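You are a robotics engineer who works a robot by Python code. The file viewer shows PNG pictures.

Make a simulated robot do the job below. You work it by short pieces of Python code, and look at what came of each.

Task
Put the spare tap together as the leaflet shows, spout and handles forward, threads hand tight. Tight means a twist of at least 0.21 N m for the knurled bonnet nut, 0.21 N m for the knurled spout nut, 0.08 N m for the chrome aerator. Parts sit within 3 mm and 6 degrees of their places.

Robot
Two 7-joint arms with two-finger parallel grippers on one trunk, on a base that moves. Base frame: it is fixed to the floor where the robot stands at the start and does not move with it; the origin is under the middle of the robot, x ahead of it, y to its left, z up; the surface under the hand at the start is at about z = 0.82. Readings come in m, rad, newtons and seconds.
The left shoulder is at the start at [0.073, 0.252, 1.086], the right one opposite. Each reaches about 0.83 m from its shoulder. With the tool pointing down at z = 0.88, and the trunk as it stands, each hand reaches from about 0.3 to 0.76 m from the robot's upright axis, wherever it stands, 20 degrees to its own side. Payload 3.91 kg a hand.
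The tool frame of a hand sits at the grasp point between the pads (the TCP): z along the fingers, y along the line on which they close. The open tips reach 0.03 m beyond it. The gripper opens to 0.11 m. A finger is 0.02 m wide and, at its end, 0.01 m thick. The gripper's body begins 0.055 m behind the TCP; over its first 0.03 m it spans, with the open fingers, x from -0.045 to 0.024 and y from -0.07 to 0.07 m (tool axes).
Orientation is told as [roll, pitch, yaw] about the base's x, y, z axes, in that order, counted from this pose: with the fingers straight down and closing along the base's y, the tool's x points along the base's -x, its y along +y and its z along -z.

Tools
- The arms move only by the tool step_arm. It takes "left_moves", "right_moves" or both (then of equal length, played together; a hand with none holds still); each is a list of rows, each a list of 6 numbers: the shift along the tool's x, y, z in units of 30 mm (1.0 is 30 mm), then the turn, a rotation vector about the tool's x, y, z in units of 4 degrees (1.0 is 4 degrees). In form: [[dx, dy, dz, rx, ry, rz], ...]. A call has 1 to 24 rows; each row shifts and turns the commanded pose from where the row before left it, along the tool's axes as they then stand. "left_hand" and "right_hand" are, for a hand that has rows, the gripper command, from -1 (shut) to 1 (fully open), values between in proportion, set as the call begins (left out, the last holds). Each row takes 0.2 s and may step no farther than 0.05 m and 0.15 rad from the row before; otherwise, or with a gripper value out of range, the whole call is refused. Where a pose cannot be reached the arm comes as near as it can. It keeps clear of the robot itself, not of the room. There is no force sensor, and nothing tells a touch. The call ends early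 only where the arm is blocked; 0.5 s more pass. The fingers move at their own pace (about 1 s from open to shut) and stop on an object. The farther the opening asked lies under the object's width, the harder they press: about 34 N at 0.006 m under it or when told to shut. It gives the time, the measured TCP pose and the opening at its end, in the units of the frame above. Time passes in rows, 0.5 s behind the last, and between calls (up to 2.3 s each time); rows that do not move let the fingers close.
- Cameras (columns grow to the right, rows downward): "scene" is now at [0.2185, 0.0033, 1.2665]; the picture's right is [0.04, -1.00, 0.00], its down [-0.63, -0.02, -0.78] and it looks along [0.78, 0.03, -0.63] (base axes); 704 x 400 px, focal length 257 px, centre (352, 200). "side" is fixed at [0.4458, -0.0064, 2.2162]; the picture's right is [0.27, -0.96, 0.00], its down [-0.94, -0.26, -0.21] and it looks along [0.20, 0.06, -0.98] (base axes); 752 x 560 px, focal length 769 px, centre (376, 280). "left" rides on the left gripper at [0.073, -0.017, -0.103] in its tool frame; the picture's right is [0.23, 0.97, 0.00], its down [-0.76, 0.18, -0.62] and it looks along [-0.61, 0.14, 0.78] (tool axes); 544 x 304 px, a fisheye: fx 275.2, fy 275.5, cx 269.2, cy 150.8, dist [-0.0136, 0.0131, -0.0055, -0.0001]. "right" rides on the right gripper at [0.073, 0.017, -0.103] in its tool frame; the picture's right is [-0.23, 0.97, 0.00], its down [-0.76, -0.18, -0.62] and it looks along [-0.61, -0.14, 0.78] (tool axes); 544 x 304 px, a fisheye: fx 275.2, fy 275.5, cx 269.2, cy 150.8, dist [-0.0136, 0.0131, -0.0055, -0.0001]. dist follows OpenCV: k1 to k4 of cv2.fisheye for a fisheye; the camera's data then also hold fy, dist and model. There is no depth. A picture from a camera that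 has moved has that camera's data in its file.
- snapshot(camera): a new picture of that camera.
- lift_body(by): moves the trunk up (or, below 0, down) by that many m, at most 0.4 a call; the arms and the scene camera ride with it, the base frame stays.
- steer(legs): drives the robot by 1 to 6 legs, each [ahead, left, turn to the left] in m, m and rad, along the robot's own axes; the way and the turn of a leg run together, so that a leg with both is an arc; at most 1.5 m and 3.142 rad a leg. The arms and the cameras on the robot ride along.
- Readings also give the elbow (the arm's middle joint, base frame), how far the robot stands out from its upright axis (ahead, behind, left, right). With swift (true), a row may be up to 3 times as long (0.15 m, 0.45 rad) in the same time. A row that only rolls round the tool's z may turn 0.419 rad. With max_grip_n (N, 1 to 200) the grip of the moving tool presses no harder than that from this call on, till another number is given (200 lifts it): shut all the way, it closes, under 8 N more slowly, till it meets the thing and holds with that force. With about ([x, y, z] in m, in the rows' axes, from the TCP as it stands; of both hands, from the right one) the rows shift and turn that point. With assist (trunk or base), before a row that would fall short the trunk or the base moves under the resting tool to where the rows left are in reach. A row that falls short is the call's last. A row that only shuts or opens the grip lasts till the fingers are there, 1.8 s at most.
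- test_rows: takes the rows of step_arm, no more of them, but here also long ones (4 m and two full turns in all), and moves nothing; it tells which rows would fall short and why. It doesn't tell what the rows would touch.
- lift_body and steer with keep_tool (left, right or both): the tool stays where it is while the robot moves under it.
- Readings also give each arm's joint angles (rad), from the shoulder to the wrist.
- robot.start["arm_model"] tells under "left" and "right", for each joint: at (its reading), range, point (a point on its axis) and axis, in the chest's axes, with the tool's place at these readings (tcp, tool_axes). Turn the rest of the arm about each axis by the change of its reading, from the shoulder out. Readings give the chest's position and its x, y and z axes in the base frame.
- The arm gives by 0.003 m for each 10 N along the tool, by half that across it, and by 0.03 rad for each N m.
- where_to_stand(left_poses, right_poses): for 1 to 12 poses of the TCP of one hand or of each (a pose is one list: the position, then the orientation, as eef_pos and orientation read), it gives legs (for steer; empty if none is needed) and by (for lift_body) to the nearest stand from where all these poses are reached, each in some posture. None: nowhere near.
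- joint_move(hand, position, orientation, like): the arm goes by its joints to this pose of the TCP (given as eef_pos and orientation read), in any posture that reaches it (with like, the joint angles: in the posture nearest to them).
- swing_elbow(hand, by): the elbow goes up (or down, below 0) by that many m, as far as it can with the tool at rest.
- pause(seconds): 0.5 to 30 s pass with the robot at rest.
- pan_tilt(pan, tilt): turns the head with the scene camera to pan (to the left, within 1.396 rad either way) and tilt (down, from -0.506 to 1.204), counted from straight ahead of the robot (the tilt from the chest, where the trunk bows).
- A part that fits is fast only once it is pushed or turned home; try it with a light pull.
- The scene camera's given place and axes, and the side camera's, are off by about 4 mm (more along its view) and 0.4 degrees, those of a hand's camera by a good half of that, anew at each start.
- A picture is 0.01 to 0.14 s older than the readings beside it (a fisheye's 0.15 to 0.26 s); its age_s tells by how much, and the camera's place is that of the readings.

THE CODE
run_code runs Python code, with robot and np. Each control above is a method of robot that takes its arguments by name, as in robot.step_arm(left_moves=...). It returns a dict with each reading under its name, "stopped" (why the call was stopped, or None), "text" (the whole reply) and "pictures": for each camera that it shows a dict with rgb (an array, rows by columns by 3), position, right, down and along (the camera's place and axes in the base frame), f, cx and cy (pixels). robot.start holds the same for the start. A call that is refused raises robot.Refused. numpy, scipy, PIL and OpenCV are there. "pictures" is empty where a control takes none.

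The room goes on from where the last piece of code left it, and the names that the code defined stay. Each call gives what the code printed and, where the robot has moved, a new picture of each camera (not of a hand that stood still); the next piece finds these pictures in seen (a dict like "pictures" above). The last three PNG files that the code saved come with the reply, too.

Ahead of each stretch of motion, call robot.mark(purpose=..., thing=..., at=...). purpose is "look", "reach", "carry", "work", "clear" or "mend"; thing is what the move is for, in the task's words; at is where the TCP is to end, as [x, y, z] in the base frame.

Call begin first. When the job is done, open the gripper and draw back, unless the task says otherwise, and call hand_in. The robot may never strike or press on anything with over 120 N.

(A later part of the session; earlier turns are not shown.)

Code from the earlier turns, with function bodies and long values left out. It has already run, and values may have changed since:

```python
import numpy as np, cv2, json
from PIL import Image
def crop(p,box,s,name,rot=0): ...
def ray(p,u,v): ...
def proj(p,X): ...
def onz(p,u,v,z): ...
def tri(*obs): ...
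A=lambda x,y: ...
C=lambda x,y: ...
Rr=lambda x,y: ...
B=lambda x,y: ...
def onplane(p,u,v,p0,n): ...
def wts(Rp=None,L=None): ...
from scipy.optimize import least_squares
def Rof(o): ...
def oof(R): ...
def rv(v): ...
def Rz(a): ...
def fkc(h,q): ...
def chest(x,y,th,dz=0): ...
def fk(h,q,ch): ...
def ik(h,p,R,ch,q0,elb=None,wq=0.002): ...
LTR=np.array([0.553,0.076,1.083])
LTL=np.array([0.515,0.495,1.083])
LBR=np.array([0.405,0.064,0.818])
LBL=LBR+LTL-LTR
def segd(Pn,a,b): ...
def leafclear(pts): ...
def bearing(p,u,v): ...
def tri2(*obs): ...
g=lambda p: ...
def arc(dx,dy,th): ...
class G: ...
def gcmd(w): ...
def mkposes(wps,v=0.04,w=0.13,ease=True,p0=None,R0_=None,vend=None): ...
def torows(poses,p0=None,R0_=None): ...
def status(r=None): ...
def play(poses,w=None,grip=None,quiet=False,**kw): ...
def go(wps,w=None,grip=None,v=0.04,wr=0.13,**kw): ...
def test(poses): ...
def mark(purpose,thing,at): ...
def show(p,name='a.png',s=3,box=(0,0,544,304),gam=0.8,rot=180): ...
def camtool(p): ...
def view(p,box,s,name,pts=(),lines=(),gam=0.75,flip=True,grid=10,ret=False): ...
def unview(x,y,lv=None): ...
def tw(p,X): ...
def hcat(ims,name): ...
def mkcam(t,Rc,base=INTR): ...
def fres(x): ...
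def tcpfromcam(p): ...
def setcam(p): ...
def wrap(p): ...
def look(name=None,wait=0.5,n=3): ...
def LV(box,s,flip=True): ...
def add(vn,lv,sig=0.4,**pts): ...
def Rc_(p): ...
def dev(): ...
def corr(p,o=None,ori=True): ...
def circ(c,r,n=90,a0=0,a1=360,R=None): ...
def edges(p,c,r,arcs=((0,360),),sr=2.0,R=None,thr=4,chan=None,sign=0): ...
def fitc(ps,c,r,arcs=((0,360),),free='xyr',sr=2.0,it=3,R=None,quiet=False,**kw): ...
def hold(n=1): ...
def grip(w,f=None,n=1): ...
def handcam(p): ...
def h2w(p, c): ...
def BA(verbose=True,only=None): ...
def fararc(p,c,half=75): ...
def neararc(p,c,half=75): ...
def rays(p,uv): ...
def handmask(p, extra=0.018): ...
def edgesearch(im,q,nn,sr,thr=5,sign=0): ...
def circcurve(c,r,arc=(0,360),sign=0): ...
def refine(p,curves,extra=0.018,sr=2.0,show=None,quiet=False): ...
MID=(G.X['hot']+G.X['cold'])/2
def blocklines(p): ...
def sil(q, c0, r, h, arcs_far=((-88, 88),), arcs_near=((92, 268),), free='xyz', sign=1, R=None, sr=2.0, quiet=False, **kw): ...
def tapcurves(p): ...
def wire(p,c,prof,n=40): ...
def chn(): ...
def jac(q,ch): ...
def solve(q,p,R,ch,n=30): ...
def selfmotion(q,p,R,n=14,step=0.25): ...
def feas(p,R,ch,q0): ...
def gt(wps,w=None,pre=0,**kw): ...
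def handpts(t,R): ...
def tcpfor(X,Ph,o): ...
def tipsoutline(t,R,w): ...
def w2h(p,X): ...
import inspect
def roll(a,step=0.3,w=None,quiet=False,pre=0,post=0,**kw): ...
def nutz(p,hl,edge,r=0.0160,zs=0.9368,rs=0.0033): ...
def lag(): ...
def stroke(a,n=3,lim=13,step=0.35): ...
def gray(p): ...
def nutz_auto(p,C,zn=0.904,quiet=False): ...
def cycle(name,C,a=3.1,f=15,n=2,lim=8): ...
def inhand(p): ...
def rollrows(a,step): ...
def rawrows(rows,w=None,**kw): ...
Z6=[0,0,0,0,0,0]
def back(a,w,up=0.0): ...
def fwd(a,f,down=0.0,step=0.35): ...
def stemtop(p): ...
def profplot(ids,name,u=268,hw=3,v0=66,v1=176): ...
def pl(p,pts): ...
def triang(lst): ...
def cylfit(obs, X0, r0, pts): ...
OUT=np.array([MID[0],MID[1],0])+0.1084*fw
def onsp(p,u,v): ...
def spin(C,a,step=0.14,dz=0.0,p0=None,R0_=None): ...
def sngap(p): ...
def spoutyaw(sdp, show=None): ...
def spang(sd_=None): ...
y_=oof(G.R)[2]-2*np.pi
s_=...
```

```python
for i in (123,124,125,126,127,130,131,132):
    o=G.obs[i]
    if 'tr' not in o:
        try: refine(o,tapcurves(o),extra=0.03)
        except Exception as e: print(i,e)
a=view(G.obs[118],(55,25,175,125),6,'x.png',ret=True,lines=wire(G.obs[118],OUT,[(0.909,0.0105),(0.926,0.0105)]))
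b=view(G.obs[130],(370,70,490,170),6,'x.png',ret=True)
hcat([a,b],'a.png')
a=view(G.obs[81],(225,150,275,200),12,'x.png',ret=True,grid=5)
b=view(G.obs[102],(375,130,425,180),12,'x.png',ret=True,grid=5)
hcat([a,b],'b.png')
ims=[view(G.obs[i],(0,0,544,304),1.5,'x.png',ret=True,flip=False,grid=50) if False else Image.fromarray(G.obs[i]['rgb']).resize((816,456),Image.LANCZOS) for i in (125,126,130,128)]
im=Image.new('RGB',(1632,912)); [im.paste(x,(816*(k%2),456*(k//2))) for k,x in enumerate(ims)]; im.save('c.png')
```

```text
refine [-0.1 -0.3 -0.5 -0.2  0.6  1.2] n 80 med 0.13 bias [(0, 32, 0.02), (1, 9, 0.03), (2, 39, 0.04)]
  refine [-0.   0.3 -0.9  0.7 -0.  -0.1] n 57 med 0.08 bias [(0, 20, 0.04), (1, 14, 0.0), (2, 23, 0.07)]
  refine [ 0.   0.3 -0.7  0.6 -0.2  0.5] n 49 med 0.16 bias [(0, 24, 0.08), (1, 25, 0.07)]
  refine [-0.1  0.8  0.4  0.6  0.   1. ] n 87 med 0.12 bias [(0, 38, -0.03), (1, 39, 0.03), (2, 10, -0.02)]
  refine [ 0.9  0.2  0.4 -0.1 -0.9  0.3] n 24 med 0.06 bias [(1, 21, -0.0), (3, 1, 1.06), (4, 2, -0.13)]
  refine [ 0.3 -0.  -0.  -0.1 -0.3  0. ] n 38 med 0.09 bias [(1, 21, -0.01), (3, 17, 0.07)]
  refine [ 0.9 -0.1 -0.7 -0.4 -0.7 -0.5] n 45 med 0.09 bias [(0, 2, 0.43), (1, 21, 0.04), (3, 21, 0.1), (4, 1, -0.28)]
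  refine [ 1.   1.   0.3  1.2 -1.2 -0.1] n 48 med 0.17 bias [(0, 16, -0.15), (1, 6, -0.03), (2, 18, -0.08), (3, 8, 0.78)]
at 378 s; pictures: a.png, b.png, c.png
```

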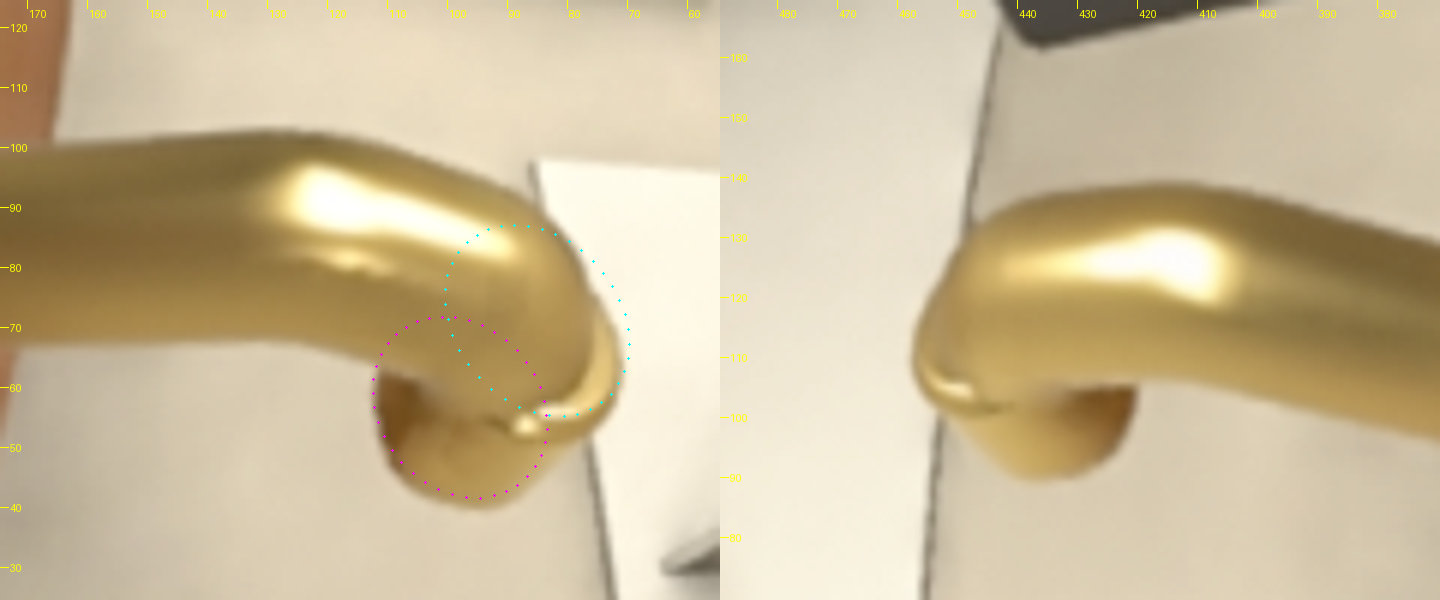

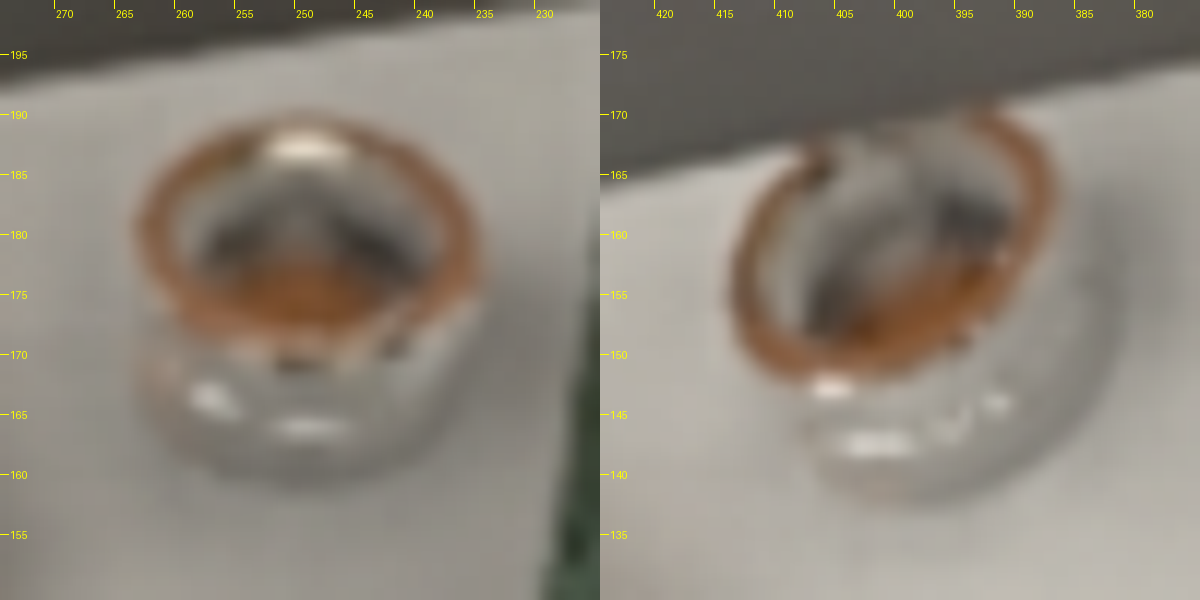

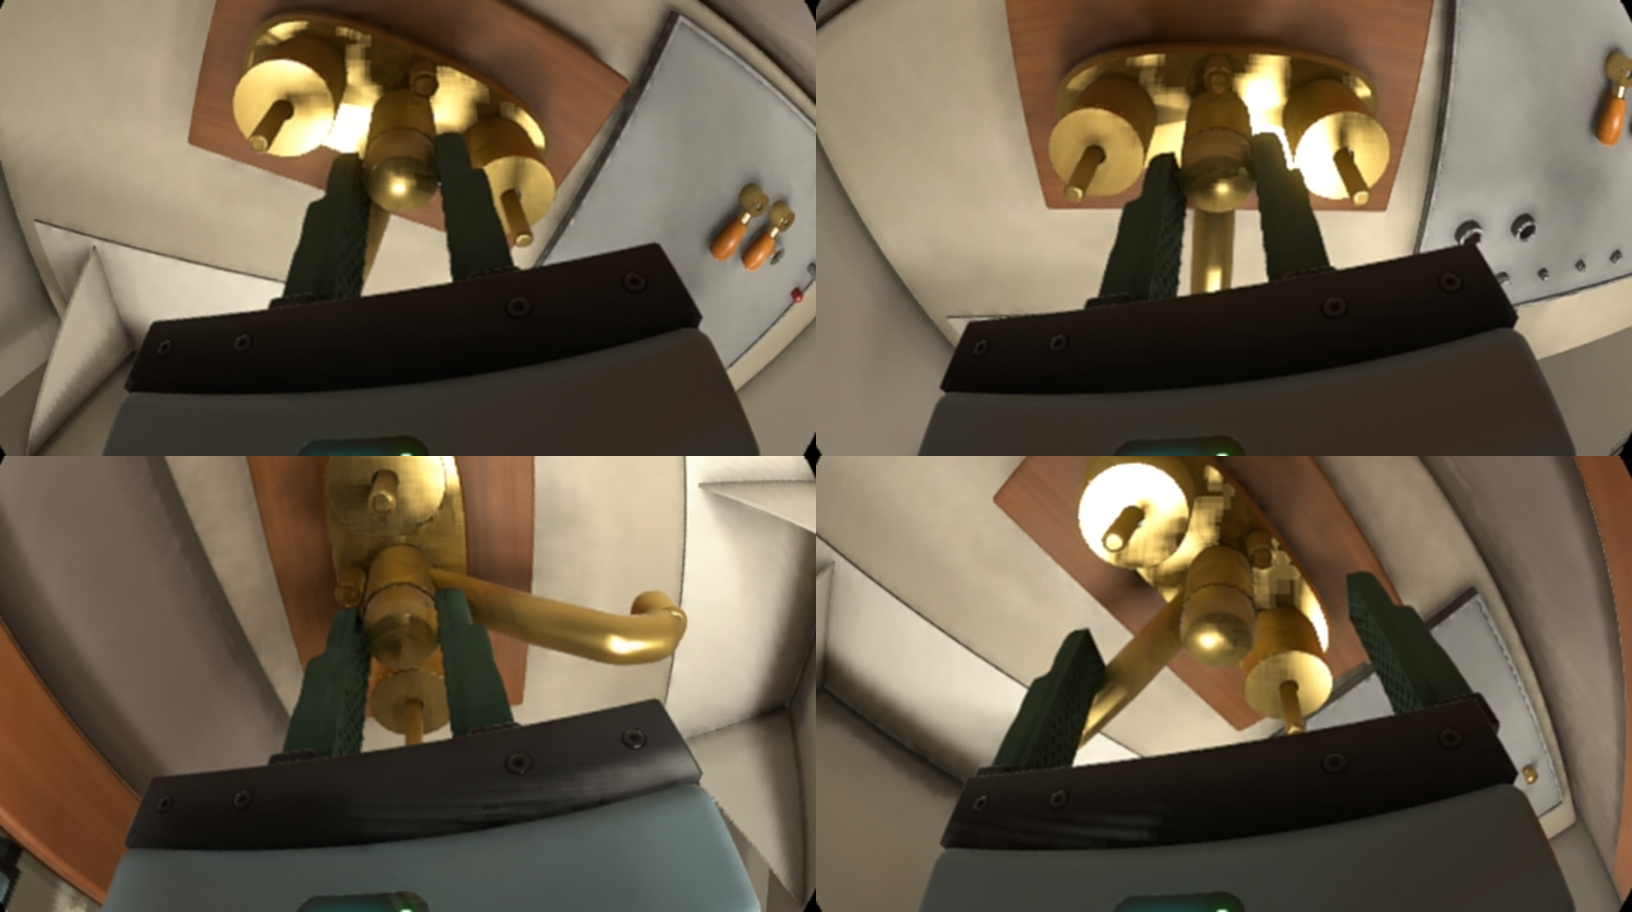

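```python
def camd(p,u,v):
    o=np.array(p['position']); d=onz(p,u,v,o[2]-0.1)-o; return o,d/np.linalg.norm(d)
def width(p,uv1,uv2,C):
    # diameter of a vertical cylinder through C from two silhouette pixels
    out=[]
    for uv in (uv1,uv2):
        o,d=camd(p,*uv); n=np.array([-d[1],d[0]])/np.linalg.norm(d[:2]); out.append(np.dot(o[:2]-np.array(C[:2]),n))
    return round(abs(out[0]-out[1])*1000,2), round((out[0]+out[1])/2*1000,2)
Ot=np.array([0.7435,-0.2815])
print('collar 34',width(G.obs[34],(297.6,138),(274,138),Ot))
print('collar 101',width(G.obs[101],(330.3,165),(302.5,166),Ot))
print('collar 53',width(G.obs[53],(46.8,198.5),(28.5,194.5),Ot))
Ae=np.array([0.7792,-0.2267,0.84])
p=G.obs[81]
c1,r1=fitc([p],Ae,0.0112,arcs=((-110,110),),free='xyr',sr=2)
c2,r2=fitc([p],c1,0.0089,arcs=((-120,-50),(50,120)),free='r',sr=1.5)
print('aer 81 band',width(p,(263.3,168),(234.6,170),Ae))
ims=[view(G.obs[34],(265,115,310,165),10,'x.png',ret=True,grid=5),view(G.obs[53],(18,180,58,215),14,'x.png',ret=True,grid=5,gam=0.9),view(G.obs[101],(295,145,340,190),10,'x.png',ret=True,grid=5)]
hcat(ims,'a.png')
ims=[view(G.obs[101],(362,105,405,148),11,'x.png',ret=True,grid=5),view(G.obs[34],(325,105,368,148),11,'x.png',ret=True,grid=5),view(G.obs[53],(82,172,118,212),12,'x.png',ret=True,grid=5)]
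hcat(ims,'b.png')
s=robot.snapshot(camera='scene')['pictures']['scene']['rgb']
Image.fromarray(s[275:360,180:265]).resize((1020,1020),Image.LANCZOS).save('c.png')
```

```text
collar 34 (np.float64(21.19), np.float64(0.87))
collar 101 (np.float64(20.93), np.float64(0.02))
collar 53 (np.float64(19.01), np.float64(0.12))
  circle [ 0.7788 -0.2276  0.84  ] dia 22.93 n 52 med 0.12
  circle [ 0.7788 -0.2276  0.84  ] dia 18.17 n 15 med 0.12
aer 81 band (np.float64(24.02), np.float64(-1.33))
at 378 s; pictures: a.png, b.png, c.png
```

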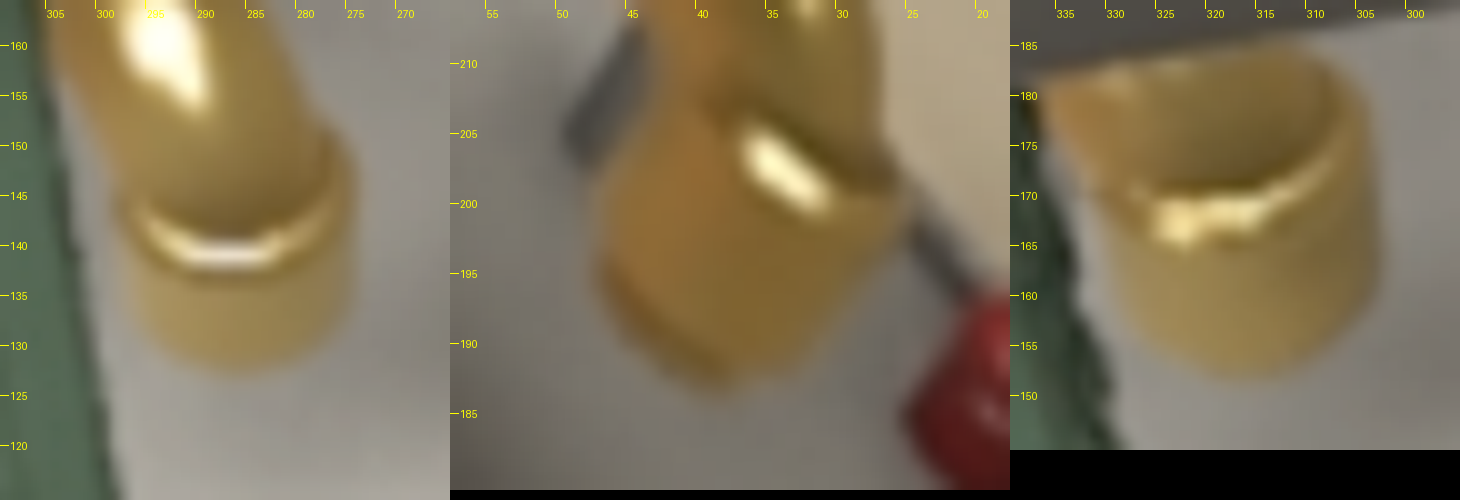

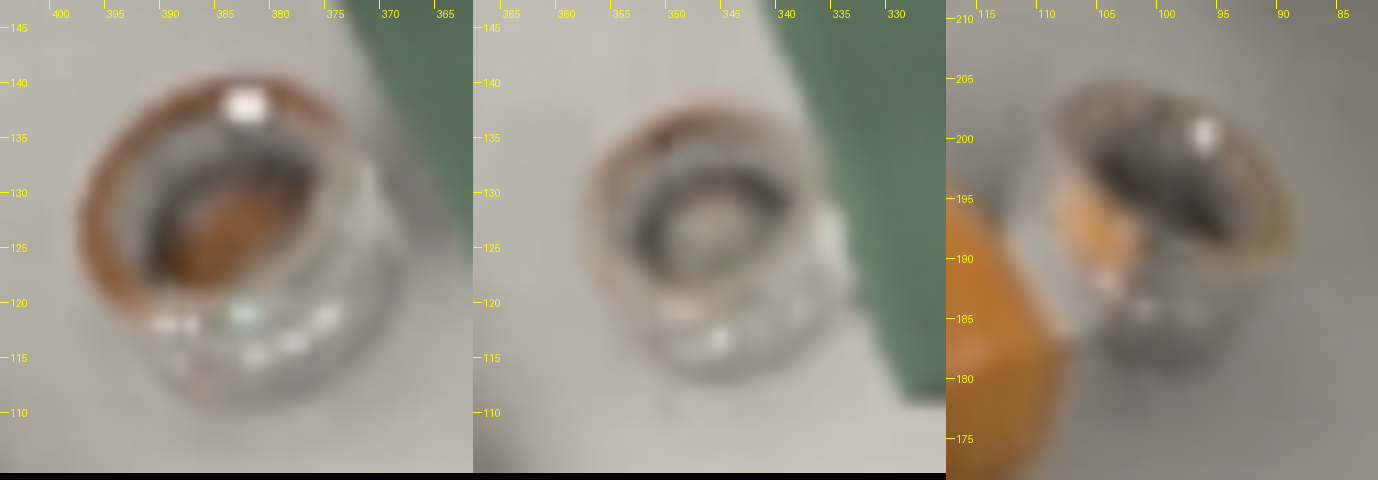

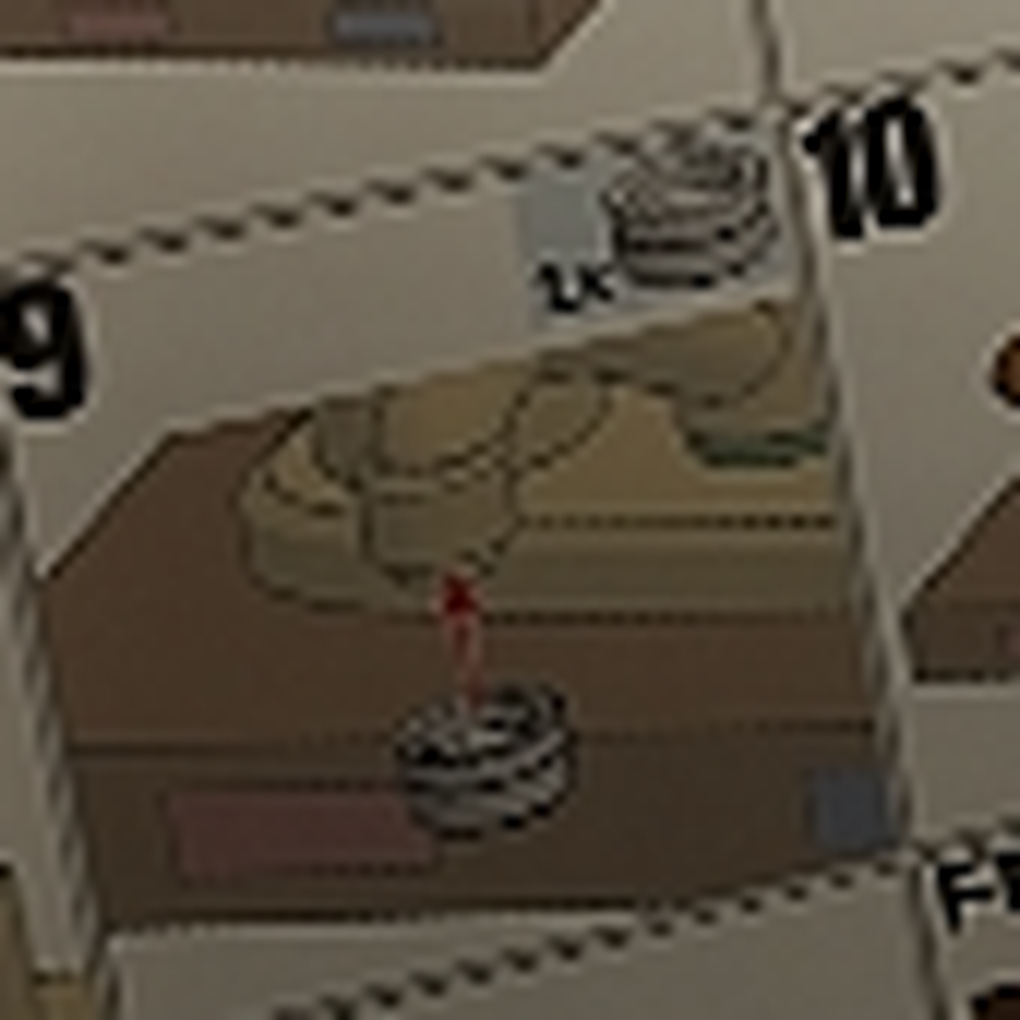

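```python
am=robot.start['arm_model']['right']
print(am.keys() if isinstance(am,dict) else type(am))
T_=np.array(am['tcp']); A_=np.array(am['tool_axes'])
print(A_)
js=am['joints'] if 'joints' in am else None
for j in js:
    print(np.round(A_@(np.array(j['point'])-T_),4),np.round(A_@np.array(j['axis']),3),j['range'])
print(LTR,LTL,LBR,LBL)
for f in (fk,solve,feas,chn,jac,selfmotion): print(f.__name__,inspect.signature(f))
print(triang([(G.obs[130],466.7,18),(G.obs[118],63.5,29.5)]))
print(triang([(G.obs[125],62.5,164),(G.obs[128],11,70.5)]))
for i in (118,130,127,86): Image.fromarray(G.obs[i]['rgb']).resize((1088,608),Image.LANCZOS).save('t%d.png'%i)
im=Image.new('RGB',(1088,1216)); im.paste(Image.open('t118.png'),(0,0)); im.paste(Image.open('t86.png'),(0,608)); im.save('a.png')
```

```text
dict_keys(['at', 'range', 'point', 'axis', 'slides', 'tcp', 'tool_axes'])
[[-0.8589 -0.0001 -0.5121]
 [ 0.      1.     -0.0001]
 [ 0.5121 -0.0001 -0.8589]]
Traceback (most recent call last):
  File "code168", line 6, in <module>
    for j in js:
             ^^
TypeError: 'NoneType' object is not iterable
at 378 s; pictures: none, as the robot has not moved
```

```python
for pt,ax_,rg in zip(am['point'],am['axis'],am['range']):
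    print(np.round(A_@(np.array(pt)-T_),4),np.round(A_.T@(np.array(pt)-T_),4),np.round(A_@np.array(ax_),3),rg)
print(LTR,LTL,LBR,LBL)
print(triang([(G.obs[130],466.7,18),(G.obs[118],63.5,29.5)]))
print(triang([(G.obs[125],62.5,164),(G.obs[128],11,70.5)]))
im=Image.new('RGB',(1088,1216))
for k,i in enumerate((118,86)): im.paste(Image.fromarray(G.obs[i]['rgb']).resize((1088,608),Image.LANCZOS),(0,608*k))
im.save('a.png')
```

```text
[0.3006 0.0346 0.0703] [0.0811 0.0346 0.2978] [ 0. -1.  0.] [-1.15192, 2.96706]
[ 0.3006 -0.0354  0.0703] [ 0.0811 -0.0354  0.2979] [ 0.961  0.    -0.276] [-0.40143, 2.56563]
[ 0.2793 -0.0988 -0.0039] [ 0.1362 -0.0988  0.2439] [-0.213 -0.635 -0.742] [-2.56563, 2.56563]
[ 0.2063 -0.2295 -0.1848] [ 0.2606 -0.2295  0.0936] [ 0.593  0.519 -0.615] [0.03491, 2.51327]
[ 0.1299 -0.1632 -0.2024] [ 0.2398 -0.1632  0.018 ] [-0.622  0.781  0.06 ] [-2.86234, 2.86234]
[-0.0001 -0.     -0.1899] [ 0.1671 -0.     -0.0904] [ 0.782  0.623 -0.   ] [-2.00713, 2.00713]
[-0.     -0.     -0.1349] [ 0.1187 -0.     -0.0642] [ 0. -0.  1.] [-3.00197, 3.00197]
[0.553 0.076 1.083] [0.515 0.495 1.083] [0.405 0.064 0.818] [0.367 0.483 0.818]
(array([0.5754, 0.1639, 0.8195]), [np.float64(0.46), np.float64(0.46)])
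(array([0.5597, 0.4097, 0.8271]), [np.float64(0.05), np.float64(0.05)])
at 378 s; pictures: a.png
```

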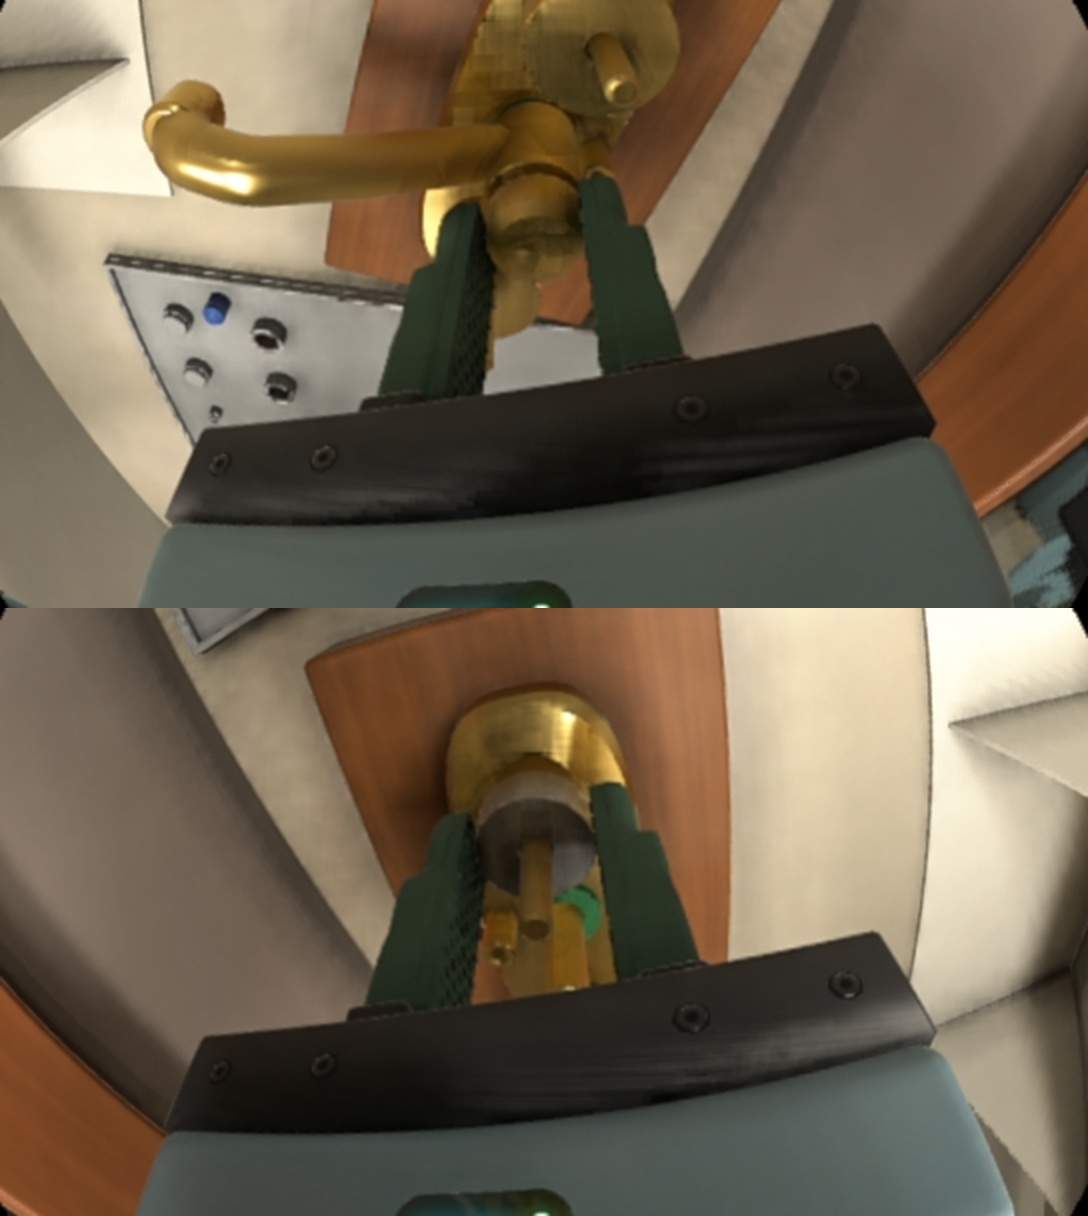

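```python
TUBE=np.array([(15,0.893),(29,0.902),(42,0.911),(54,0.919),(67,0.926),(80,0.930),(91,0.930),(101,0.9265),(107,0.9215),(108.4,0.917)])
def tubepts(ang=-0.069+0.005):
    d=np.array([-np.cos(ang),-np.sin(ang)])
    s=np.r_[0,np.cumsum(np.hypot(np.diff(TUBE[:,0]),np.diff(TUBE[:,1])*1000))]
    t=np.linspace(0,s[-1],120); r=np.interp(t,s,TUBE[:,0])/1000; z=np.interp(t,s,TUBE[:,1])
    return np.c_[MID[0]+d[0]*r,MID[1]+d[1]*r,z]
TP=tubepts(); OUTc=TP[-1,:2].copy(); print(OUTc)
def boxdist(Q,lo,hi):
    return np.linalg.norm(np.maximum(0,np.maximum(lo-Q,Q-hi)),axis=1)
def fingclear(p,R,w):
    Q=(TP-p)@R
    d=1
    for sg in (1,-1):
        Qs=Q*[1,sg,1]
        d=min(d,boxdist(Qs,np.array([-0.01,w/2,0.015]),np.array([0.01,w/2+0.01,0.03])).min(),boxdist(Qs,np.array([-0.01,w/2,-0.055]),np.array([0.01,w/2+0.019,0.015])).min())
    d=min(d,boxdist(Q,np.array([-0.045,-0.07,-0.085]),np.array([0.024,0.07,-0.055])).min())
    return d-0.009
def aerpose(C,yaw,al,e,dz):
    # C: point on the aerator axis at band centre; e: distance of the axis from the pad's camera-side edge; dz: pad end below C along the tool
    R=Rof([0,al,yaw]); return C-R@np.array([0.0095-e,0,0.03-dz]),R
print(np.round(Rof([0,0.26,-3.21]),3))
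for al in (0.17,0.26,0.31):
  for e,dz in ((0.0055,0.0),(0.004,0.003),(0.0035,0.002)):
    out=[]
    for w in (0.0235,0.031):
        th=0
        while th<1.6 and fingclear(*aerpose(np.r_[OUTc,0.897],-np.pi-0.064+th,al,e,dz),w)>0.0007: th+=0.01
        out.append(round(np.degrees(th)))
    print(al,e,dz,out)
```

```text
[0.666  0.1916]
[[ 0.964 -0.068  0.256]
 [-0.066 -0.998 -0.018]
 [ 0.257  0.    -0.966]]
0.17 0.0055 0.0 [29, 49]
0.17 0.004 0.003 [36, 54]
0.17 0.0035 0.002 [38, 56]
0.26 0.0055 0.0 [41, 58]
0.26 0.004 0.003 [50, 65]
0.26 0.0035 0.002 [53, 67]
0.31 0.0055 0.0 [49, 64]
0.31 0.004 0.003 [59, 71]
0.31 0.0035 0.002 [63, 73]
at 378 s; pictures: none, as the robot has not moved
```

```python
qn=np.array(G.r['right_joint angles']); chx=chn()
o_=fk('right',qn,chx); print(type(o_),len(o_),[np.shape(x) for x in o_])
print(o_[0], G.r['right_eef_pos'])
try: print(np.round(o_[2],3))
except Exception as e: print(e)
s_=solve(qn,G.p,G.R,chx); print(s_)
```

```text
<class 'tuple'> 4 [(3,), (3, 3), (7, 3), (7, 3)]
[0.7747 0.184  0.9511] [0.7735, 0.1851, 0.9503]
[[ 0.266 -0.079  1.079]
 [ 0.321 -0.122  1.079]
 [ 0.421 -0.121  1.074]
 [ 0.654 -0.091  1.071]
 [ 0.712 -0.009  1.091]
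 [ 0.774  0.184  1.141]
 [ 0.774  0.184  1.086]]
(array([ 2.0336,  0.9049, -1.2391,  1.275 , -1.7004,  1.8095,  0.424 ]), np.float64(2.421988201090589e-09), array([[ 0.2655, -0.0788,  1.0786],
       [ 0.321 , -0.1215,  1.0786],
       [ 0.4207, -0.1207,  1.0735],
       [ 0.6534, -0.0899,  1.0694],
       [ 0.7112, -0.0072,  1.0888],
       [ 0.7732,  0.1861,  1.1383],
       [ 0.7731,  0.1861,  1.0832]]))
at 378 s; pictures: none, as the robot has not moved
```

```python
def leafpts():
    P=[]
    for s in np.linspace(0,1,60):
        for t in np.linspace(0,1,40):
            P.append((LTR*(1-s)+LTL*s)*t+(LBR*(1-s)+LBL*s)*(1-t))
    top=LTR+(LTL-LTR)*(0.162-0.076)/0.419
    for t in np.linspace(0,1,80): P.append(np.array([0.577,0.164,0.82])*(1-t)+(top+[0.003,0,0])*t)
    return np.array(P)
LFP=leafpts()
def segdist(Q,a,b):
    t=np.clip((Q-a)@(b-a)/np.dot(b-a,b-a),0,1); return np.linalg.norm(Q-a-t[:,None]*(b-a),axis=1)
def armclear(q,Q=None,ch=None):
    Q=LFP if Q is None else Q
    p,R,pts,axs=fk('right',q,ch or chx)
    T=(Q-p)@R
    body=boxdist(T,np.array([-0.045,-0.062,-0.105]),np.array([0.026,0.062,-0.055])).min()
    cam=boxdist(T,np.array([0.055,-0.008,-0.14]),np.array([0.103,0.042,-0.085])).min()
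    j7=np.hypot(np.maximum(0,np.hypot(T[:,0],T[:,1])-0.042),np.maximum(0,np.maximum(-0.16-T[:,2],T[:,2]+0.09))).min()
    D=Q-pts[5]; a=D@axs[5]; rr=np.linalg.norm(D-a[:,None]*axs[5],axis=1)
    j6=np.hypot(np.maximum(0,rr-0.042),np.maximum(0,np.abs(a)-0.036)).min()
    u=(pts[4]-pts[5]); u/=np.linalg.norm(u)
    fa=(segdist(Q,pts[5]+0.08*u,pts[5]+0.17*u)-0.048).min()
    fb=(segdist(Q,pts[5],pts[3])-0.038).min()
    ua=(segdist(Q,pts[1],pts[3])-0.055).min()
    return np.round(np.array([body,cam,j7,j6,fa,fb,ua])*1000)
Y9=-np.pi-0.064
for al in (0.26,0.31):
    q=qn.copy(); q[6]=1.0
    for th in np.radians([-55,-40,-20,0,20,40,55]):
        p_,R_=aerpose(np.r_[OUTc,0.895],Y9+th,al,0.004,0.003)
        q,e_,pts=solve(q,p_,R_,chx,n=60)
        print(al,round(np.degrees(th)),np.round(q,2),'%.0e'%e_,armclear(q),np.round(pts[3],3))
```

```text
0.26 -55 [ 1.96  0.81 -1.27  1.63 -1.78  2.    2.7 ] 1e-09 [43. 83. 59. 60. 49. 51. 97.] [ 0.648 -0.06   1.048]
0.26 -40 [ 1.97  0.84 -1.29  1.71 -1.81  1.96  2.48] 6e-10 [ 31.  90.  49.  46.  41.  42. 104.] [ 0.65  -0.069  1.05 ]
0.26 -20 [ 1.97  0.89 -1.3   1.8  -1.84  1.89  2.17] 3e-08 [ 11. 104.  40.  32.  33.  32. 117.] [ 0.652 -0.085  1.053]
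0.26 0 [ 1.97  0.95 -1.31  1.88 -1.86  1.81  1.84] 9e-08 [ 25. 118.  30.  25.  28.  26. 131.] [ 0.654 -0.105  1.055]
0.26 20 [ 1.97  1.02 -1.31  1.94 -1.86  1.71  1.5 ] 2e-07 [ 31. 124.  25.  26.  28.  26. 145.] [ 0.654 -0.127  1.057]
0.26 40 [ 1.96  1.08 -1.3   1.96 -1.83  1.61  1.13] 5e-07 [ 23. 121.  32.  33.  33.  34. 158.] [ 0.653 -0.148  1.058]
0.26 55 [ 1.95  1.12 -1.3   1.96 -1.78  1.54  0.84] 3e-09 [ 10. 119.  42.  43.  42.  43. 165.] [ 0.652 -0.161  1.059]
0.31 -55 [ 1.96  0.78 -1.29  1.62 -1.8   2.03  2.71] 2e-09 [43. 79. 56. 55. 45. 47. 91.] [ 0.646 -0.051  1.048]
0.31 -40 [ 1.97  0.82 -1.31  1.7  -1.84  1.99  2.49] 7e-10 [31. 84. 45. 38. 35. 37. 99.] [ 0.648 -0.062  1.05 ]
0.31 -20 [ 1.98  0.88 -1.32  1.81 -1.88  1.92  2.19] 5e-08 [  8.  96.  35.  22.  26.  24. 113.] [ 0.652 -0.081  1.053]
0.31 0 [ 1.98  0.95 -1.33  1.91 -1.9   1.82  1.87] 1e-07 [ 19. 110.  22.  13.  21.  16. 129.] [ 0.654 -0.104  1.056]
0.31 20 [ 1.98  1.02 -1.33  1.97 -1.9   1.7   1.53] 4e-07 [ 25. 115.  16.  14.  21.  15. 146.] [ 0.654 -0.129  1.058]
0.31 40 [ 1.97  1.1  -1.32  2.01 -1.87  1.58  1.16] 1e-06 [ 17. 113.  25.  23.  27.  26. 161.] [ 0.653 -0.153  1.059]
0.31 55 [ 1.96  1.14 -1.32  2.   -1.82  1.5   0.86] 7e-09 [  6. 112.  38.  34.  38.  37. 170.] [ 0.651 -0.169  1.06 ]
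at 378 s; pictures: none, as the robot has not moved
```

```python
AL=0.26; YP=-2.3
Ca=np.array([0.7790,-0.2272,0.8305])
pg,Rg=aerpose(Ca,YP,AL,0.0055,0.0)
cor=[pg+Rg@np.array([sx*0.0095,0.012,0.03]) for sx in (-1,1)]; print(np.round(cor,4))
pre=pg-0.03*Rg[:,2]; print(pg,pre)
p0=G.p.copy()
wps=[(p0+[0,0,0.035],None),(np.array([0.773,0.15,0.998]),[0,0.02,YP]),(np.array([0.772,-0.08,0.975]),[0,0.16,YP]),(pre+np.array([0,0.012,0.03]),[0,AL,YP]),(pre,[0,AL,YP])]
mark('reach','aerator',list(pg))
r=gt(wps,v=0.045,w=0.034)
p=look('aea')
c1,r1=fitc([p],np.array([0.7790,-0.2272,0.84]),0.0115,arcs=((0,360),),free='xyr',sr=2.5)
view(p,(200,40,340,160),7,'a.png',lines=wire(p,np.array([c1[0],c1[1],0]),[(0.84,r1),(0.84,0.0091),(0.826,0.012)]))
```

```text
[[ 0.7793 -0.2449  0.827 ]
 [ 0.7915 -0.2312  0.8319]]
[ 0.7713 -0.2358  0.8585] [ 0.7661 -0.2416  0.8875]
t 381.7 pos [ 0.7677 -0.2433  0.8868] ori [-0.001, 0.26, -2.293] w 0.0334 | err mm [ 1.6 -1.7 -0.7] mrad [1. 1. 7.] 
   q [1.984, 2.131, -1.555, 1.799, -1.452, 1.213, -0.284] elb [0.4615, -0.4176, 1.1029] chest [0.1101, 0.0193, 1.0913] 
obs 133 aea tcp [ 0.7689 -0.2418  0.8848] ori [-0.0017  0.2622 -2.2942] dev mm [ 2.8 -0.2 -2.6] w 0.0334
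  circle [ 0.7802 -0.2257  0.84  ] dia 23.40 n 87 med 0.23
at 382 s; pictures: scene, right, side, a.png
```

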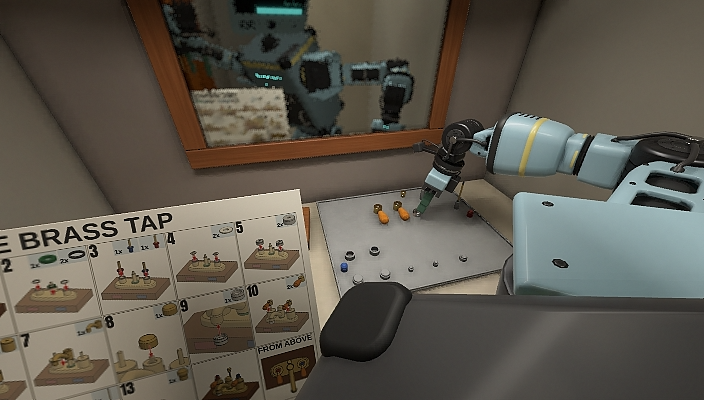

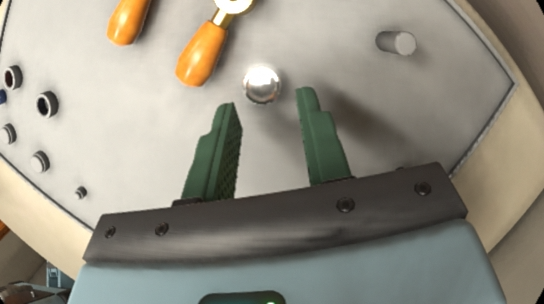

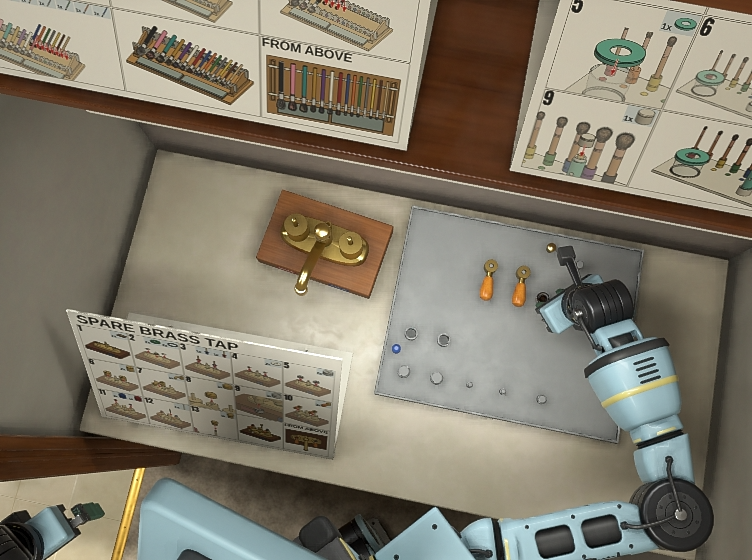

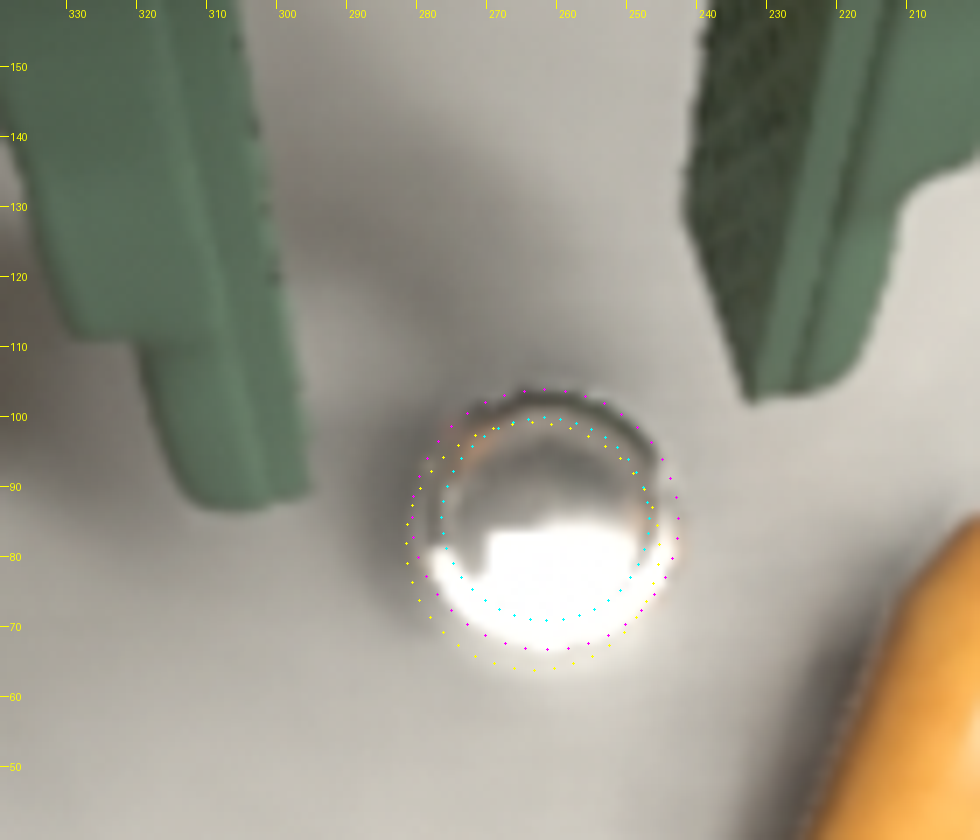

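```python
p=G.obs[-1]
c1,r1=fitc([p],np.array([0.7802,-0.2257,0.84]),0.0115,arcs=((-180,180),),free='xy',sr=2.0,R=None) if False else (c1,r1)
Ca=np.array([c1[0],c1[1],0.8307])
pg,Rg=aerpose(Ca,YP,AL,0.0055,0.0)
d=pg-p['t']; print(d)
r=go([(G.p+d,None)],v=0.012)
p=look('aeb')
c2,r2=fitc([p],np.array([c1[0],c1[1],0.84]),0.0116,arcs=((0,360),),free='xyr',sr=2.5)
print(w2h(p,np.r_[c2[:2],0.8307]),w2h(p,c2))
view(p,(210,55,330,155),8,'a.png',lines=wire(p,np.array([c2[0],c2[1],0]),[(0.84,r2),(0.84,0.0091),(0.826,0.012)]))
```

```text
[ 0.0035  0.0074 -0.0262]
t 383.3 pos [ 0.7724 -0.2345  0.8627] ori [-0.001, 0.26, -2.293] w 0.0334 | err mm [ 2.7 -0.3  1.4] mrad [1. 1. 7.] 
   q [1.972, 2.1, -1.62, 1.789, -1.468, 1.138, -0.271] elb [0.4723, -0.4144, 1.0992] chest [0.11, 0.0193, 1.0915] 
obs 134 aeb tcp [ 0.7716 -0.2345  0.8616] ori [ 0.0002  0.2589 -2.2925] dev mm [ 1.9 -0.3  0.3] w 0.0334
  circle [ 0.7807 -0.2257  0.84  ] dia 23.79 n 63 med 0.26
[-0.0043  0.0011 -0.0331] [-0.0066  0.0011 -0.0241]
at 384 s; pictures: scene, right, side, a.png
```

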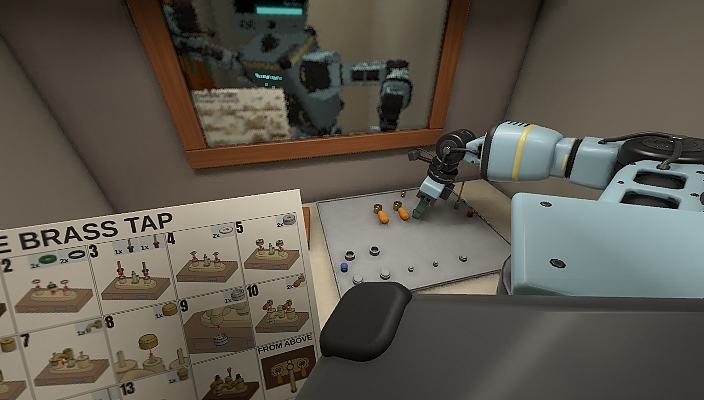

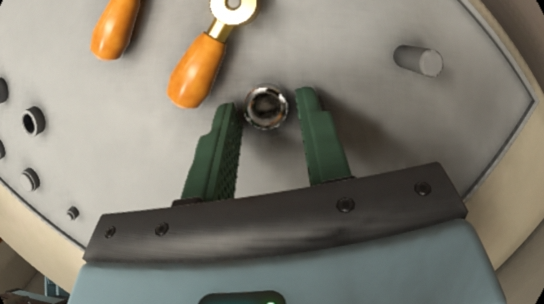

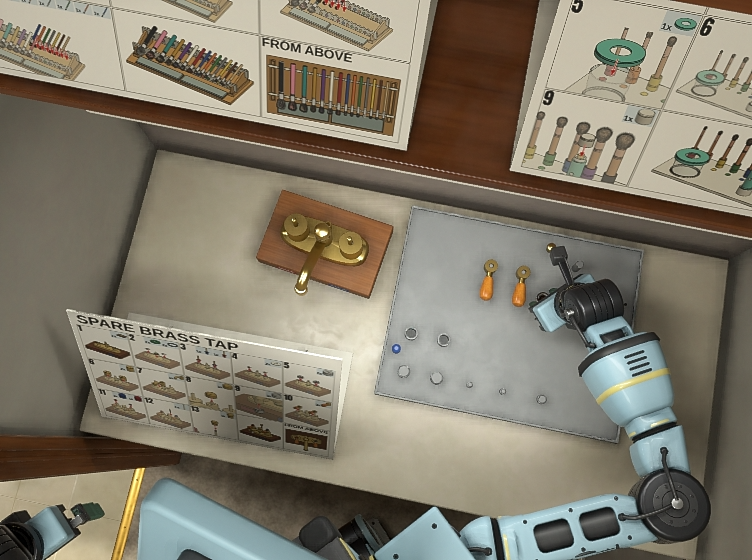

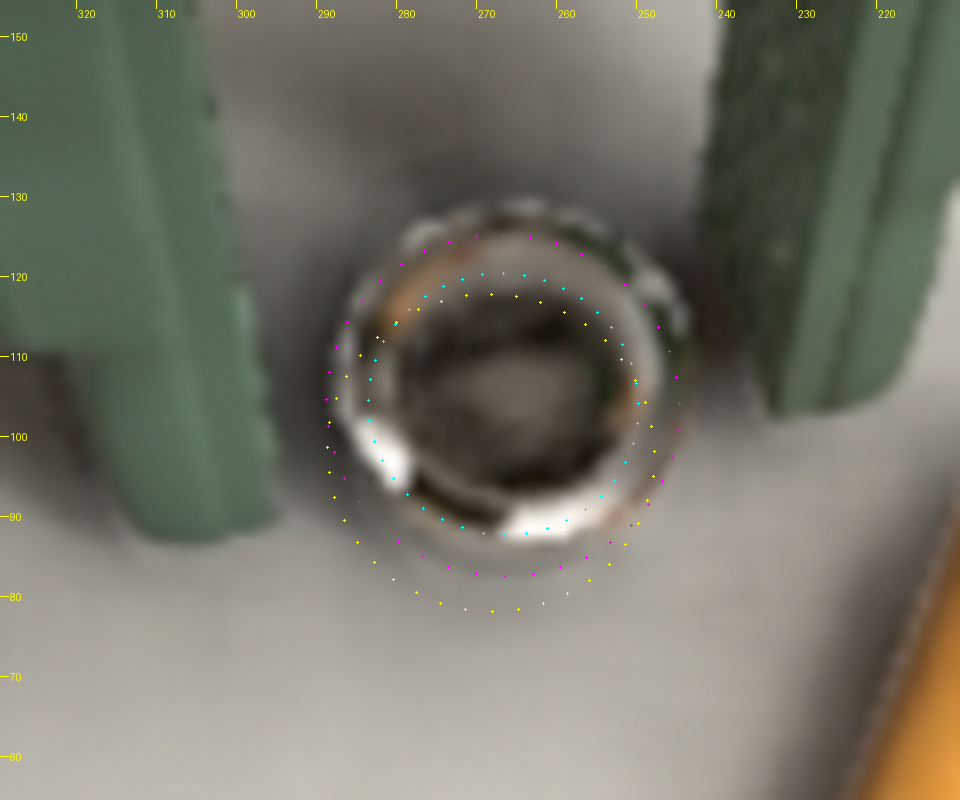

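```python
p=G.obs[-1]
def cfit(p,uvs,z):
    P=np.array([onz(p,u,v,z)[:2] for u,v in uvs])
    s=least_squares(lambda x:(np.linalg.norm(P-x[:2],axis=1)-x[2])*1000,np.r_[P.mean(0),0.011],x_scale=1e-3)
    return np.r_[s.x[:2],z],s.x[2],np.round(s.fun,2)
c2,r2,res=cfit(p,[(264,129.5),(277,126.5),(287.3,110),(285,100),(279,91.5),(263,87.3),(252,90.5),(243.5,108),(244,116),(248,121.5),(255,127)],0.84)
print(c2,r2,res, w2h(p,np.r_[c2[:2],0.8307]))
view(p,(210,55,330,155),8,'a.png',lines=wire(p,np.array([c2[0],c2[1],0]),[(0.84,r2),(0.84,0.0091),(0.826,0.012)]))
```

```text
[ 0.7782 -0.2265  0.84  ] 0.012002444278087639 [-0.03  0.01  0.05 -0.17  0.18 -0.15  0.16 -0.31  0.31 -0.02 -0.04] [-0.0021 -0.0003 -0.0326]
at 384 s; pictures: a.png
```

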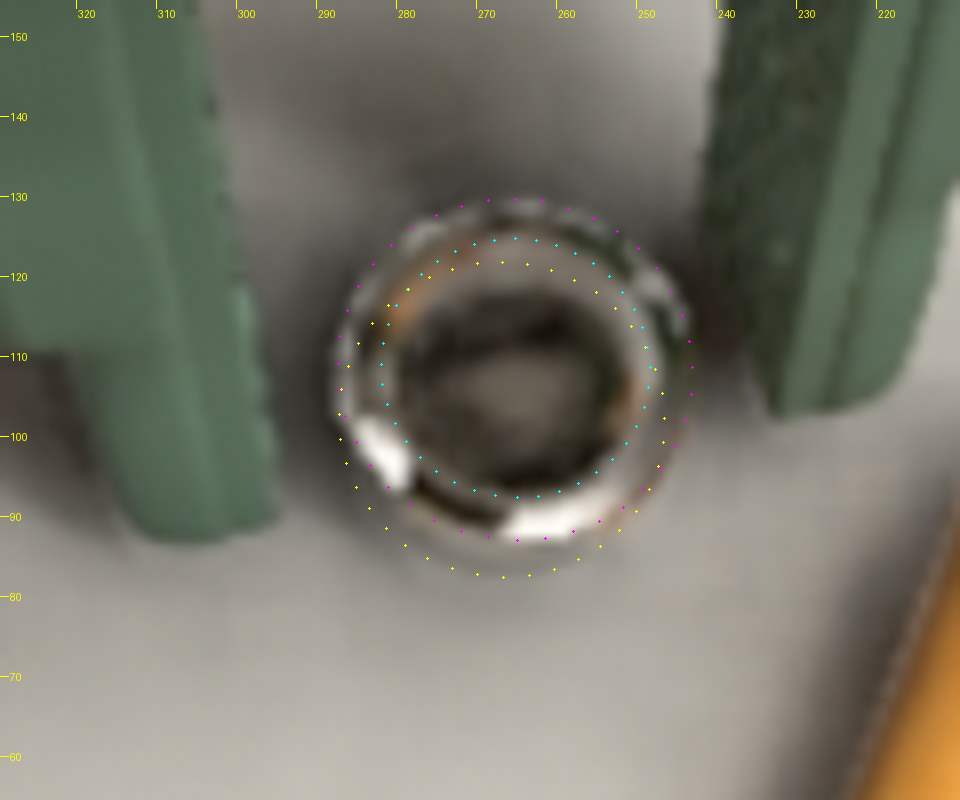

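```python
p=G.obs[-1]
pg,Rg=aerpose(np.r_[c2[:2],0.8307],YP,AL,0.0055,0.0)
d=pg-p['t']; print(d)
r=go([(G.p+d,None)],v=0.01)
grip(0,22)
p=look('aec')
view(p,(210,55,330,155),8,'a.png')
```

```text
[-0.0011 -0.0007 -0.003 ]
t 384.4 pos [ 0.7702 -0.2365  0.8599] ori [-0.001, 0.26, -2.295] w 0.0334 | err mm [ 1.6 -1.6  1.6] mrad [1. 1. 5.] 
   q [1.97, 2.103, -1.628, 1.794, -1.47, 1.127, -0.271] elb [0.4756, -0.4172, 1.1013] chest [0.11, 0.0193, 1.0915] 
t 385.4 pos [ 0.7701 -0.2366  0.8599] ori [-0.001, 0.26, -2.295] w 0.023 | err mm [ 1.5 -1.7  1.6] mrad [1. 1. 5.] 
   q [1.97, 2.103, -1.628, 1.794, -1.47, 1.127, -0.271] elb [0.4756, -0.4172, 1.1013] chest [0.11, 0.0193, 1.0915] 
obs 135 aec tcp [ 0.7708 -0.2346  0.859 ] ori [ 0.0004  0.2612 -2.2939] dev mm [2.3 0.3 0.7] w 0.023
at 386 s; pictures: scene, right, side, a.png
```

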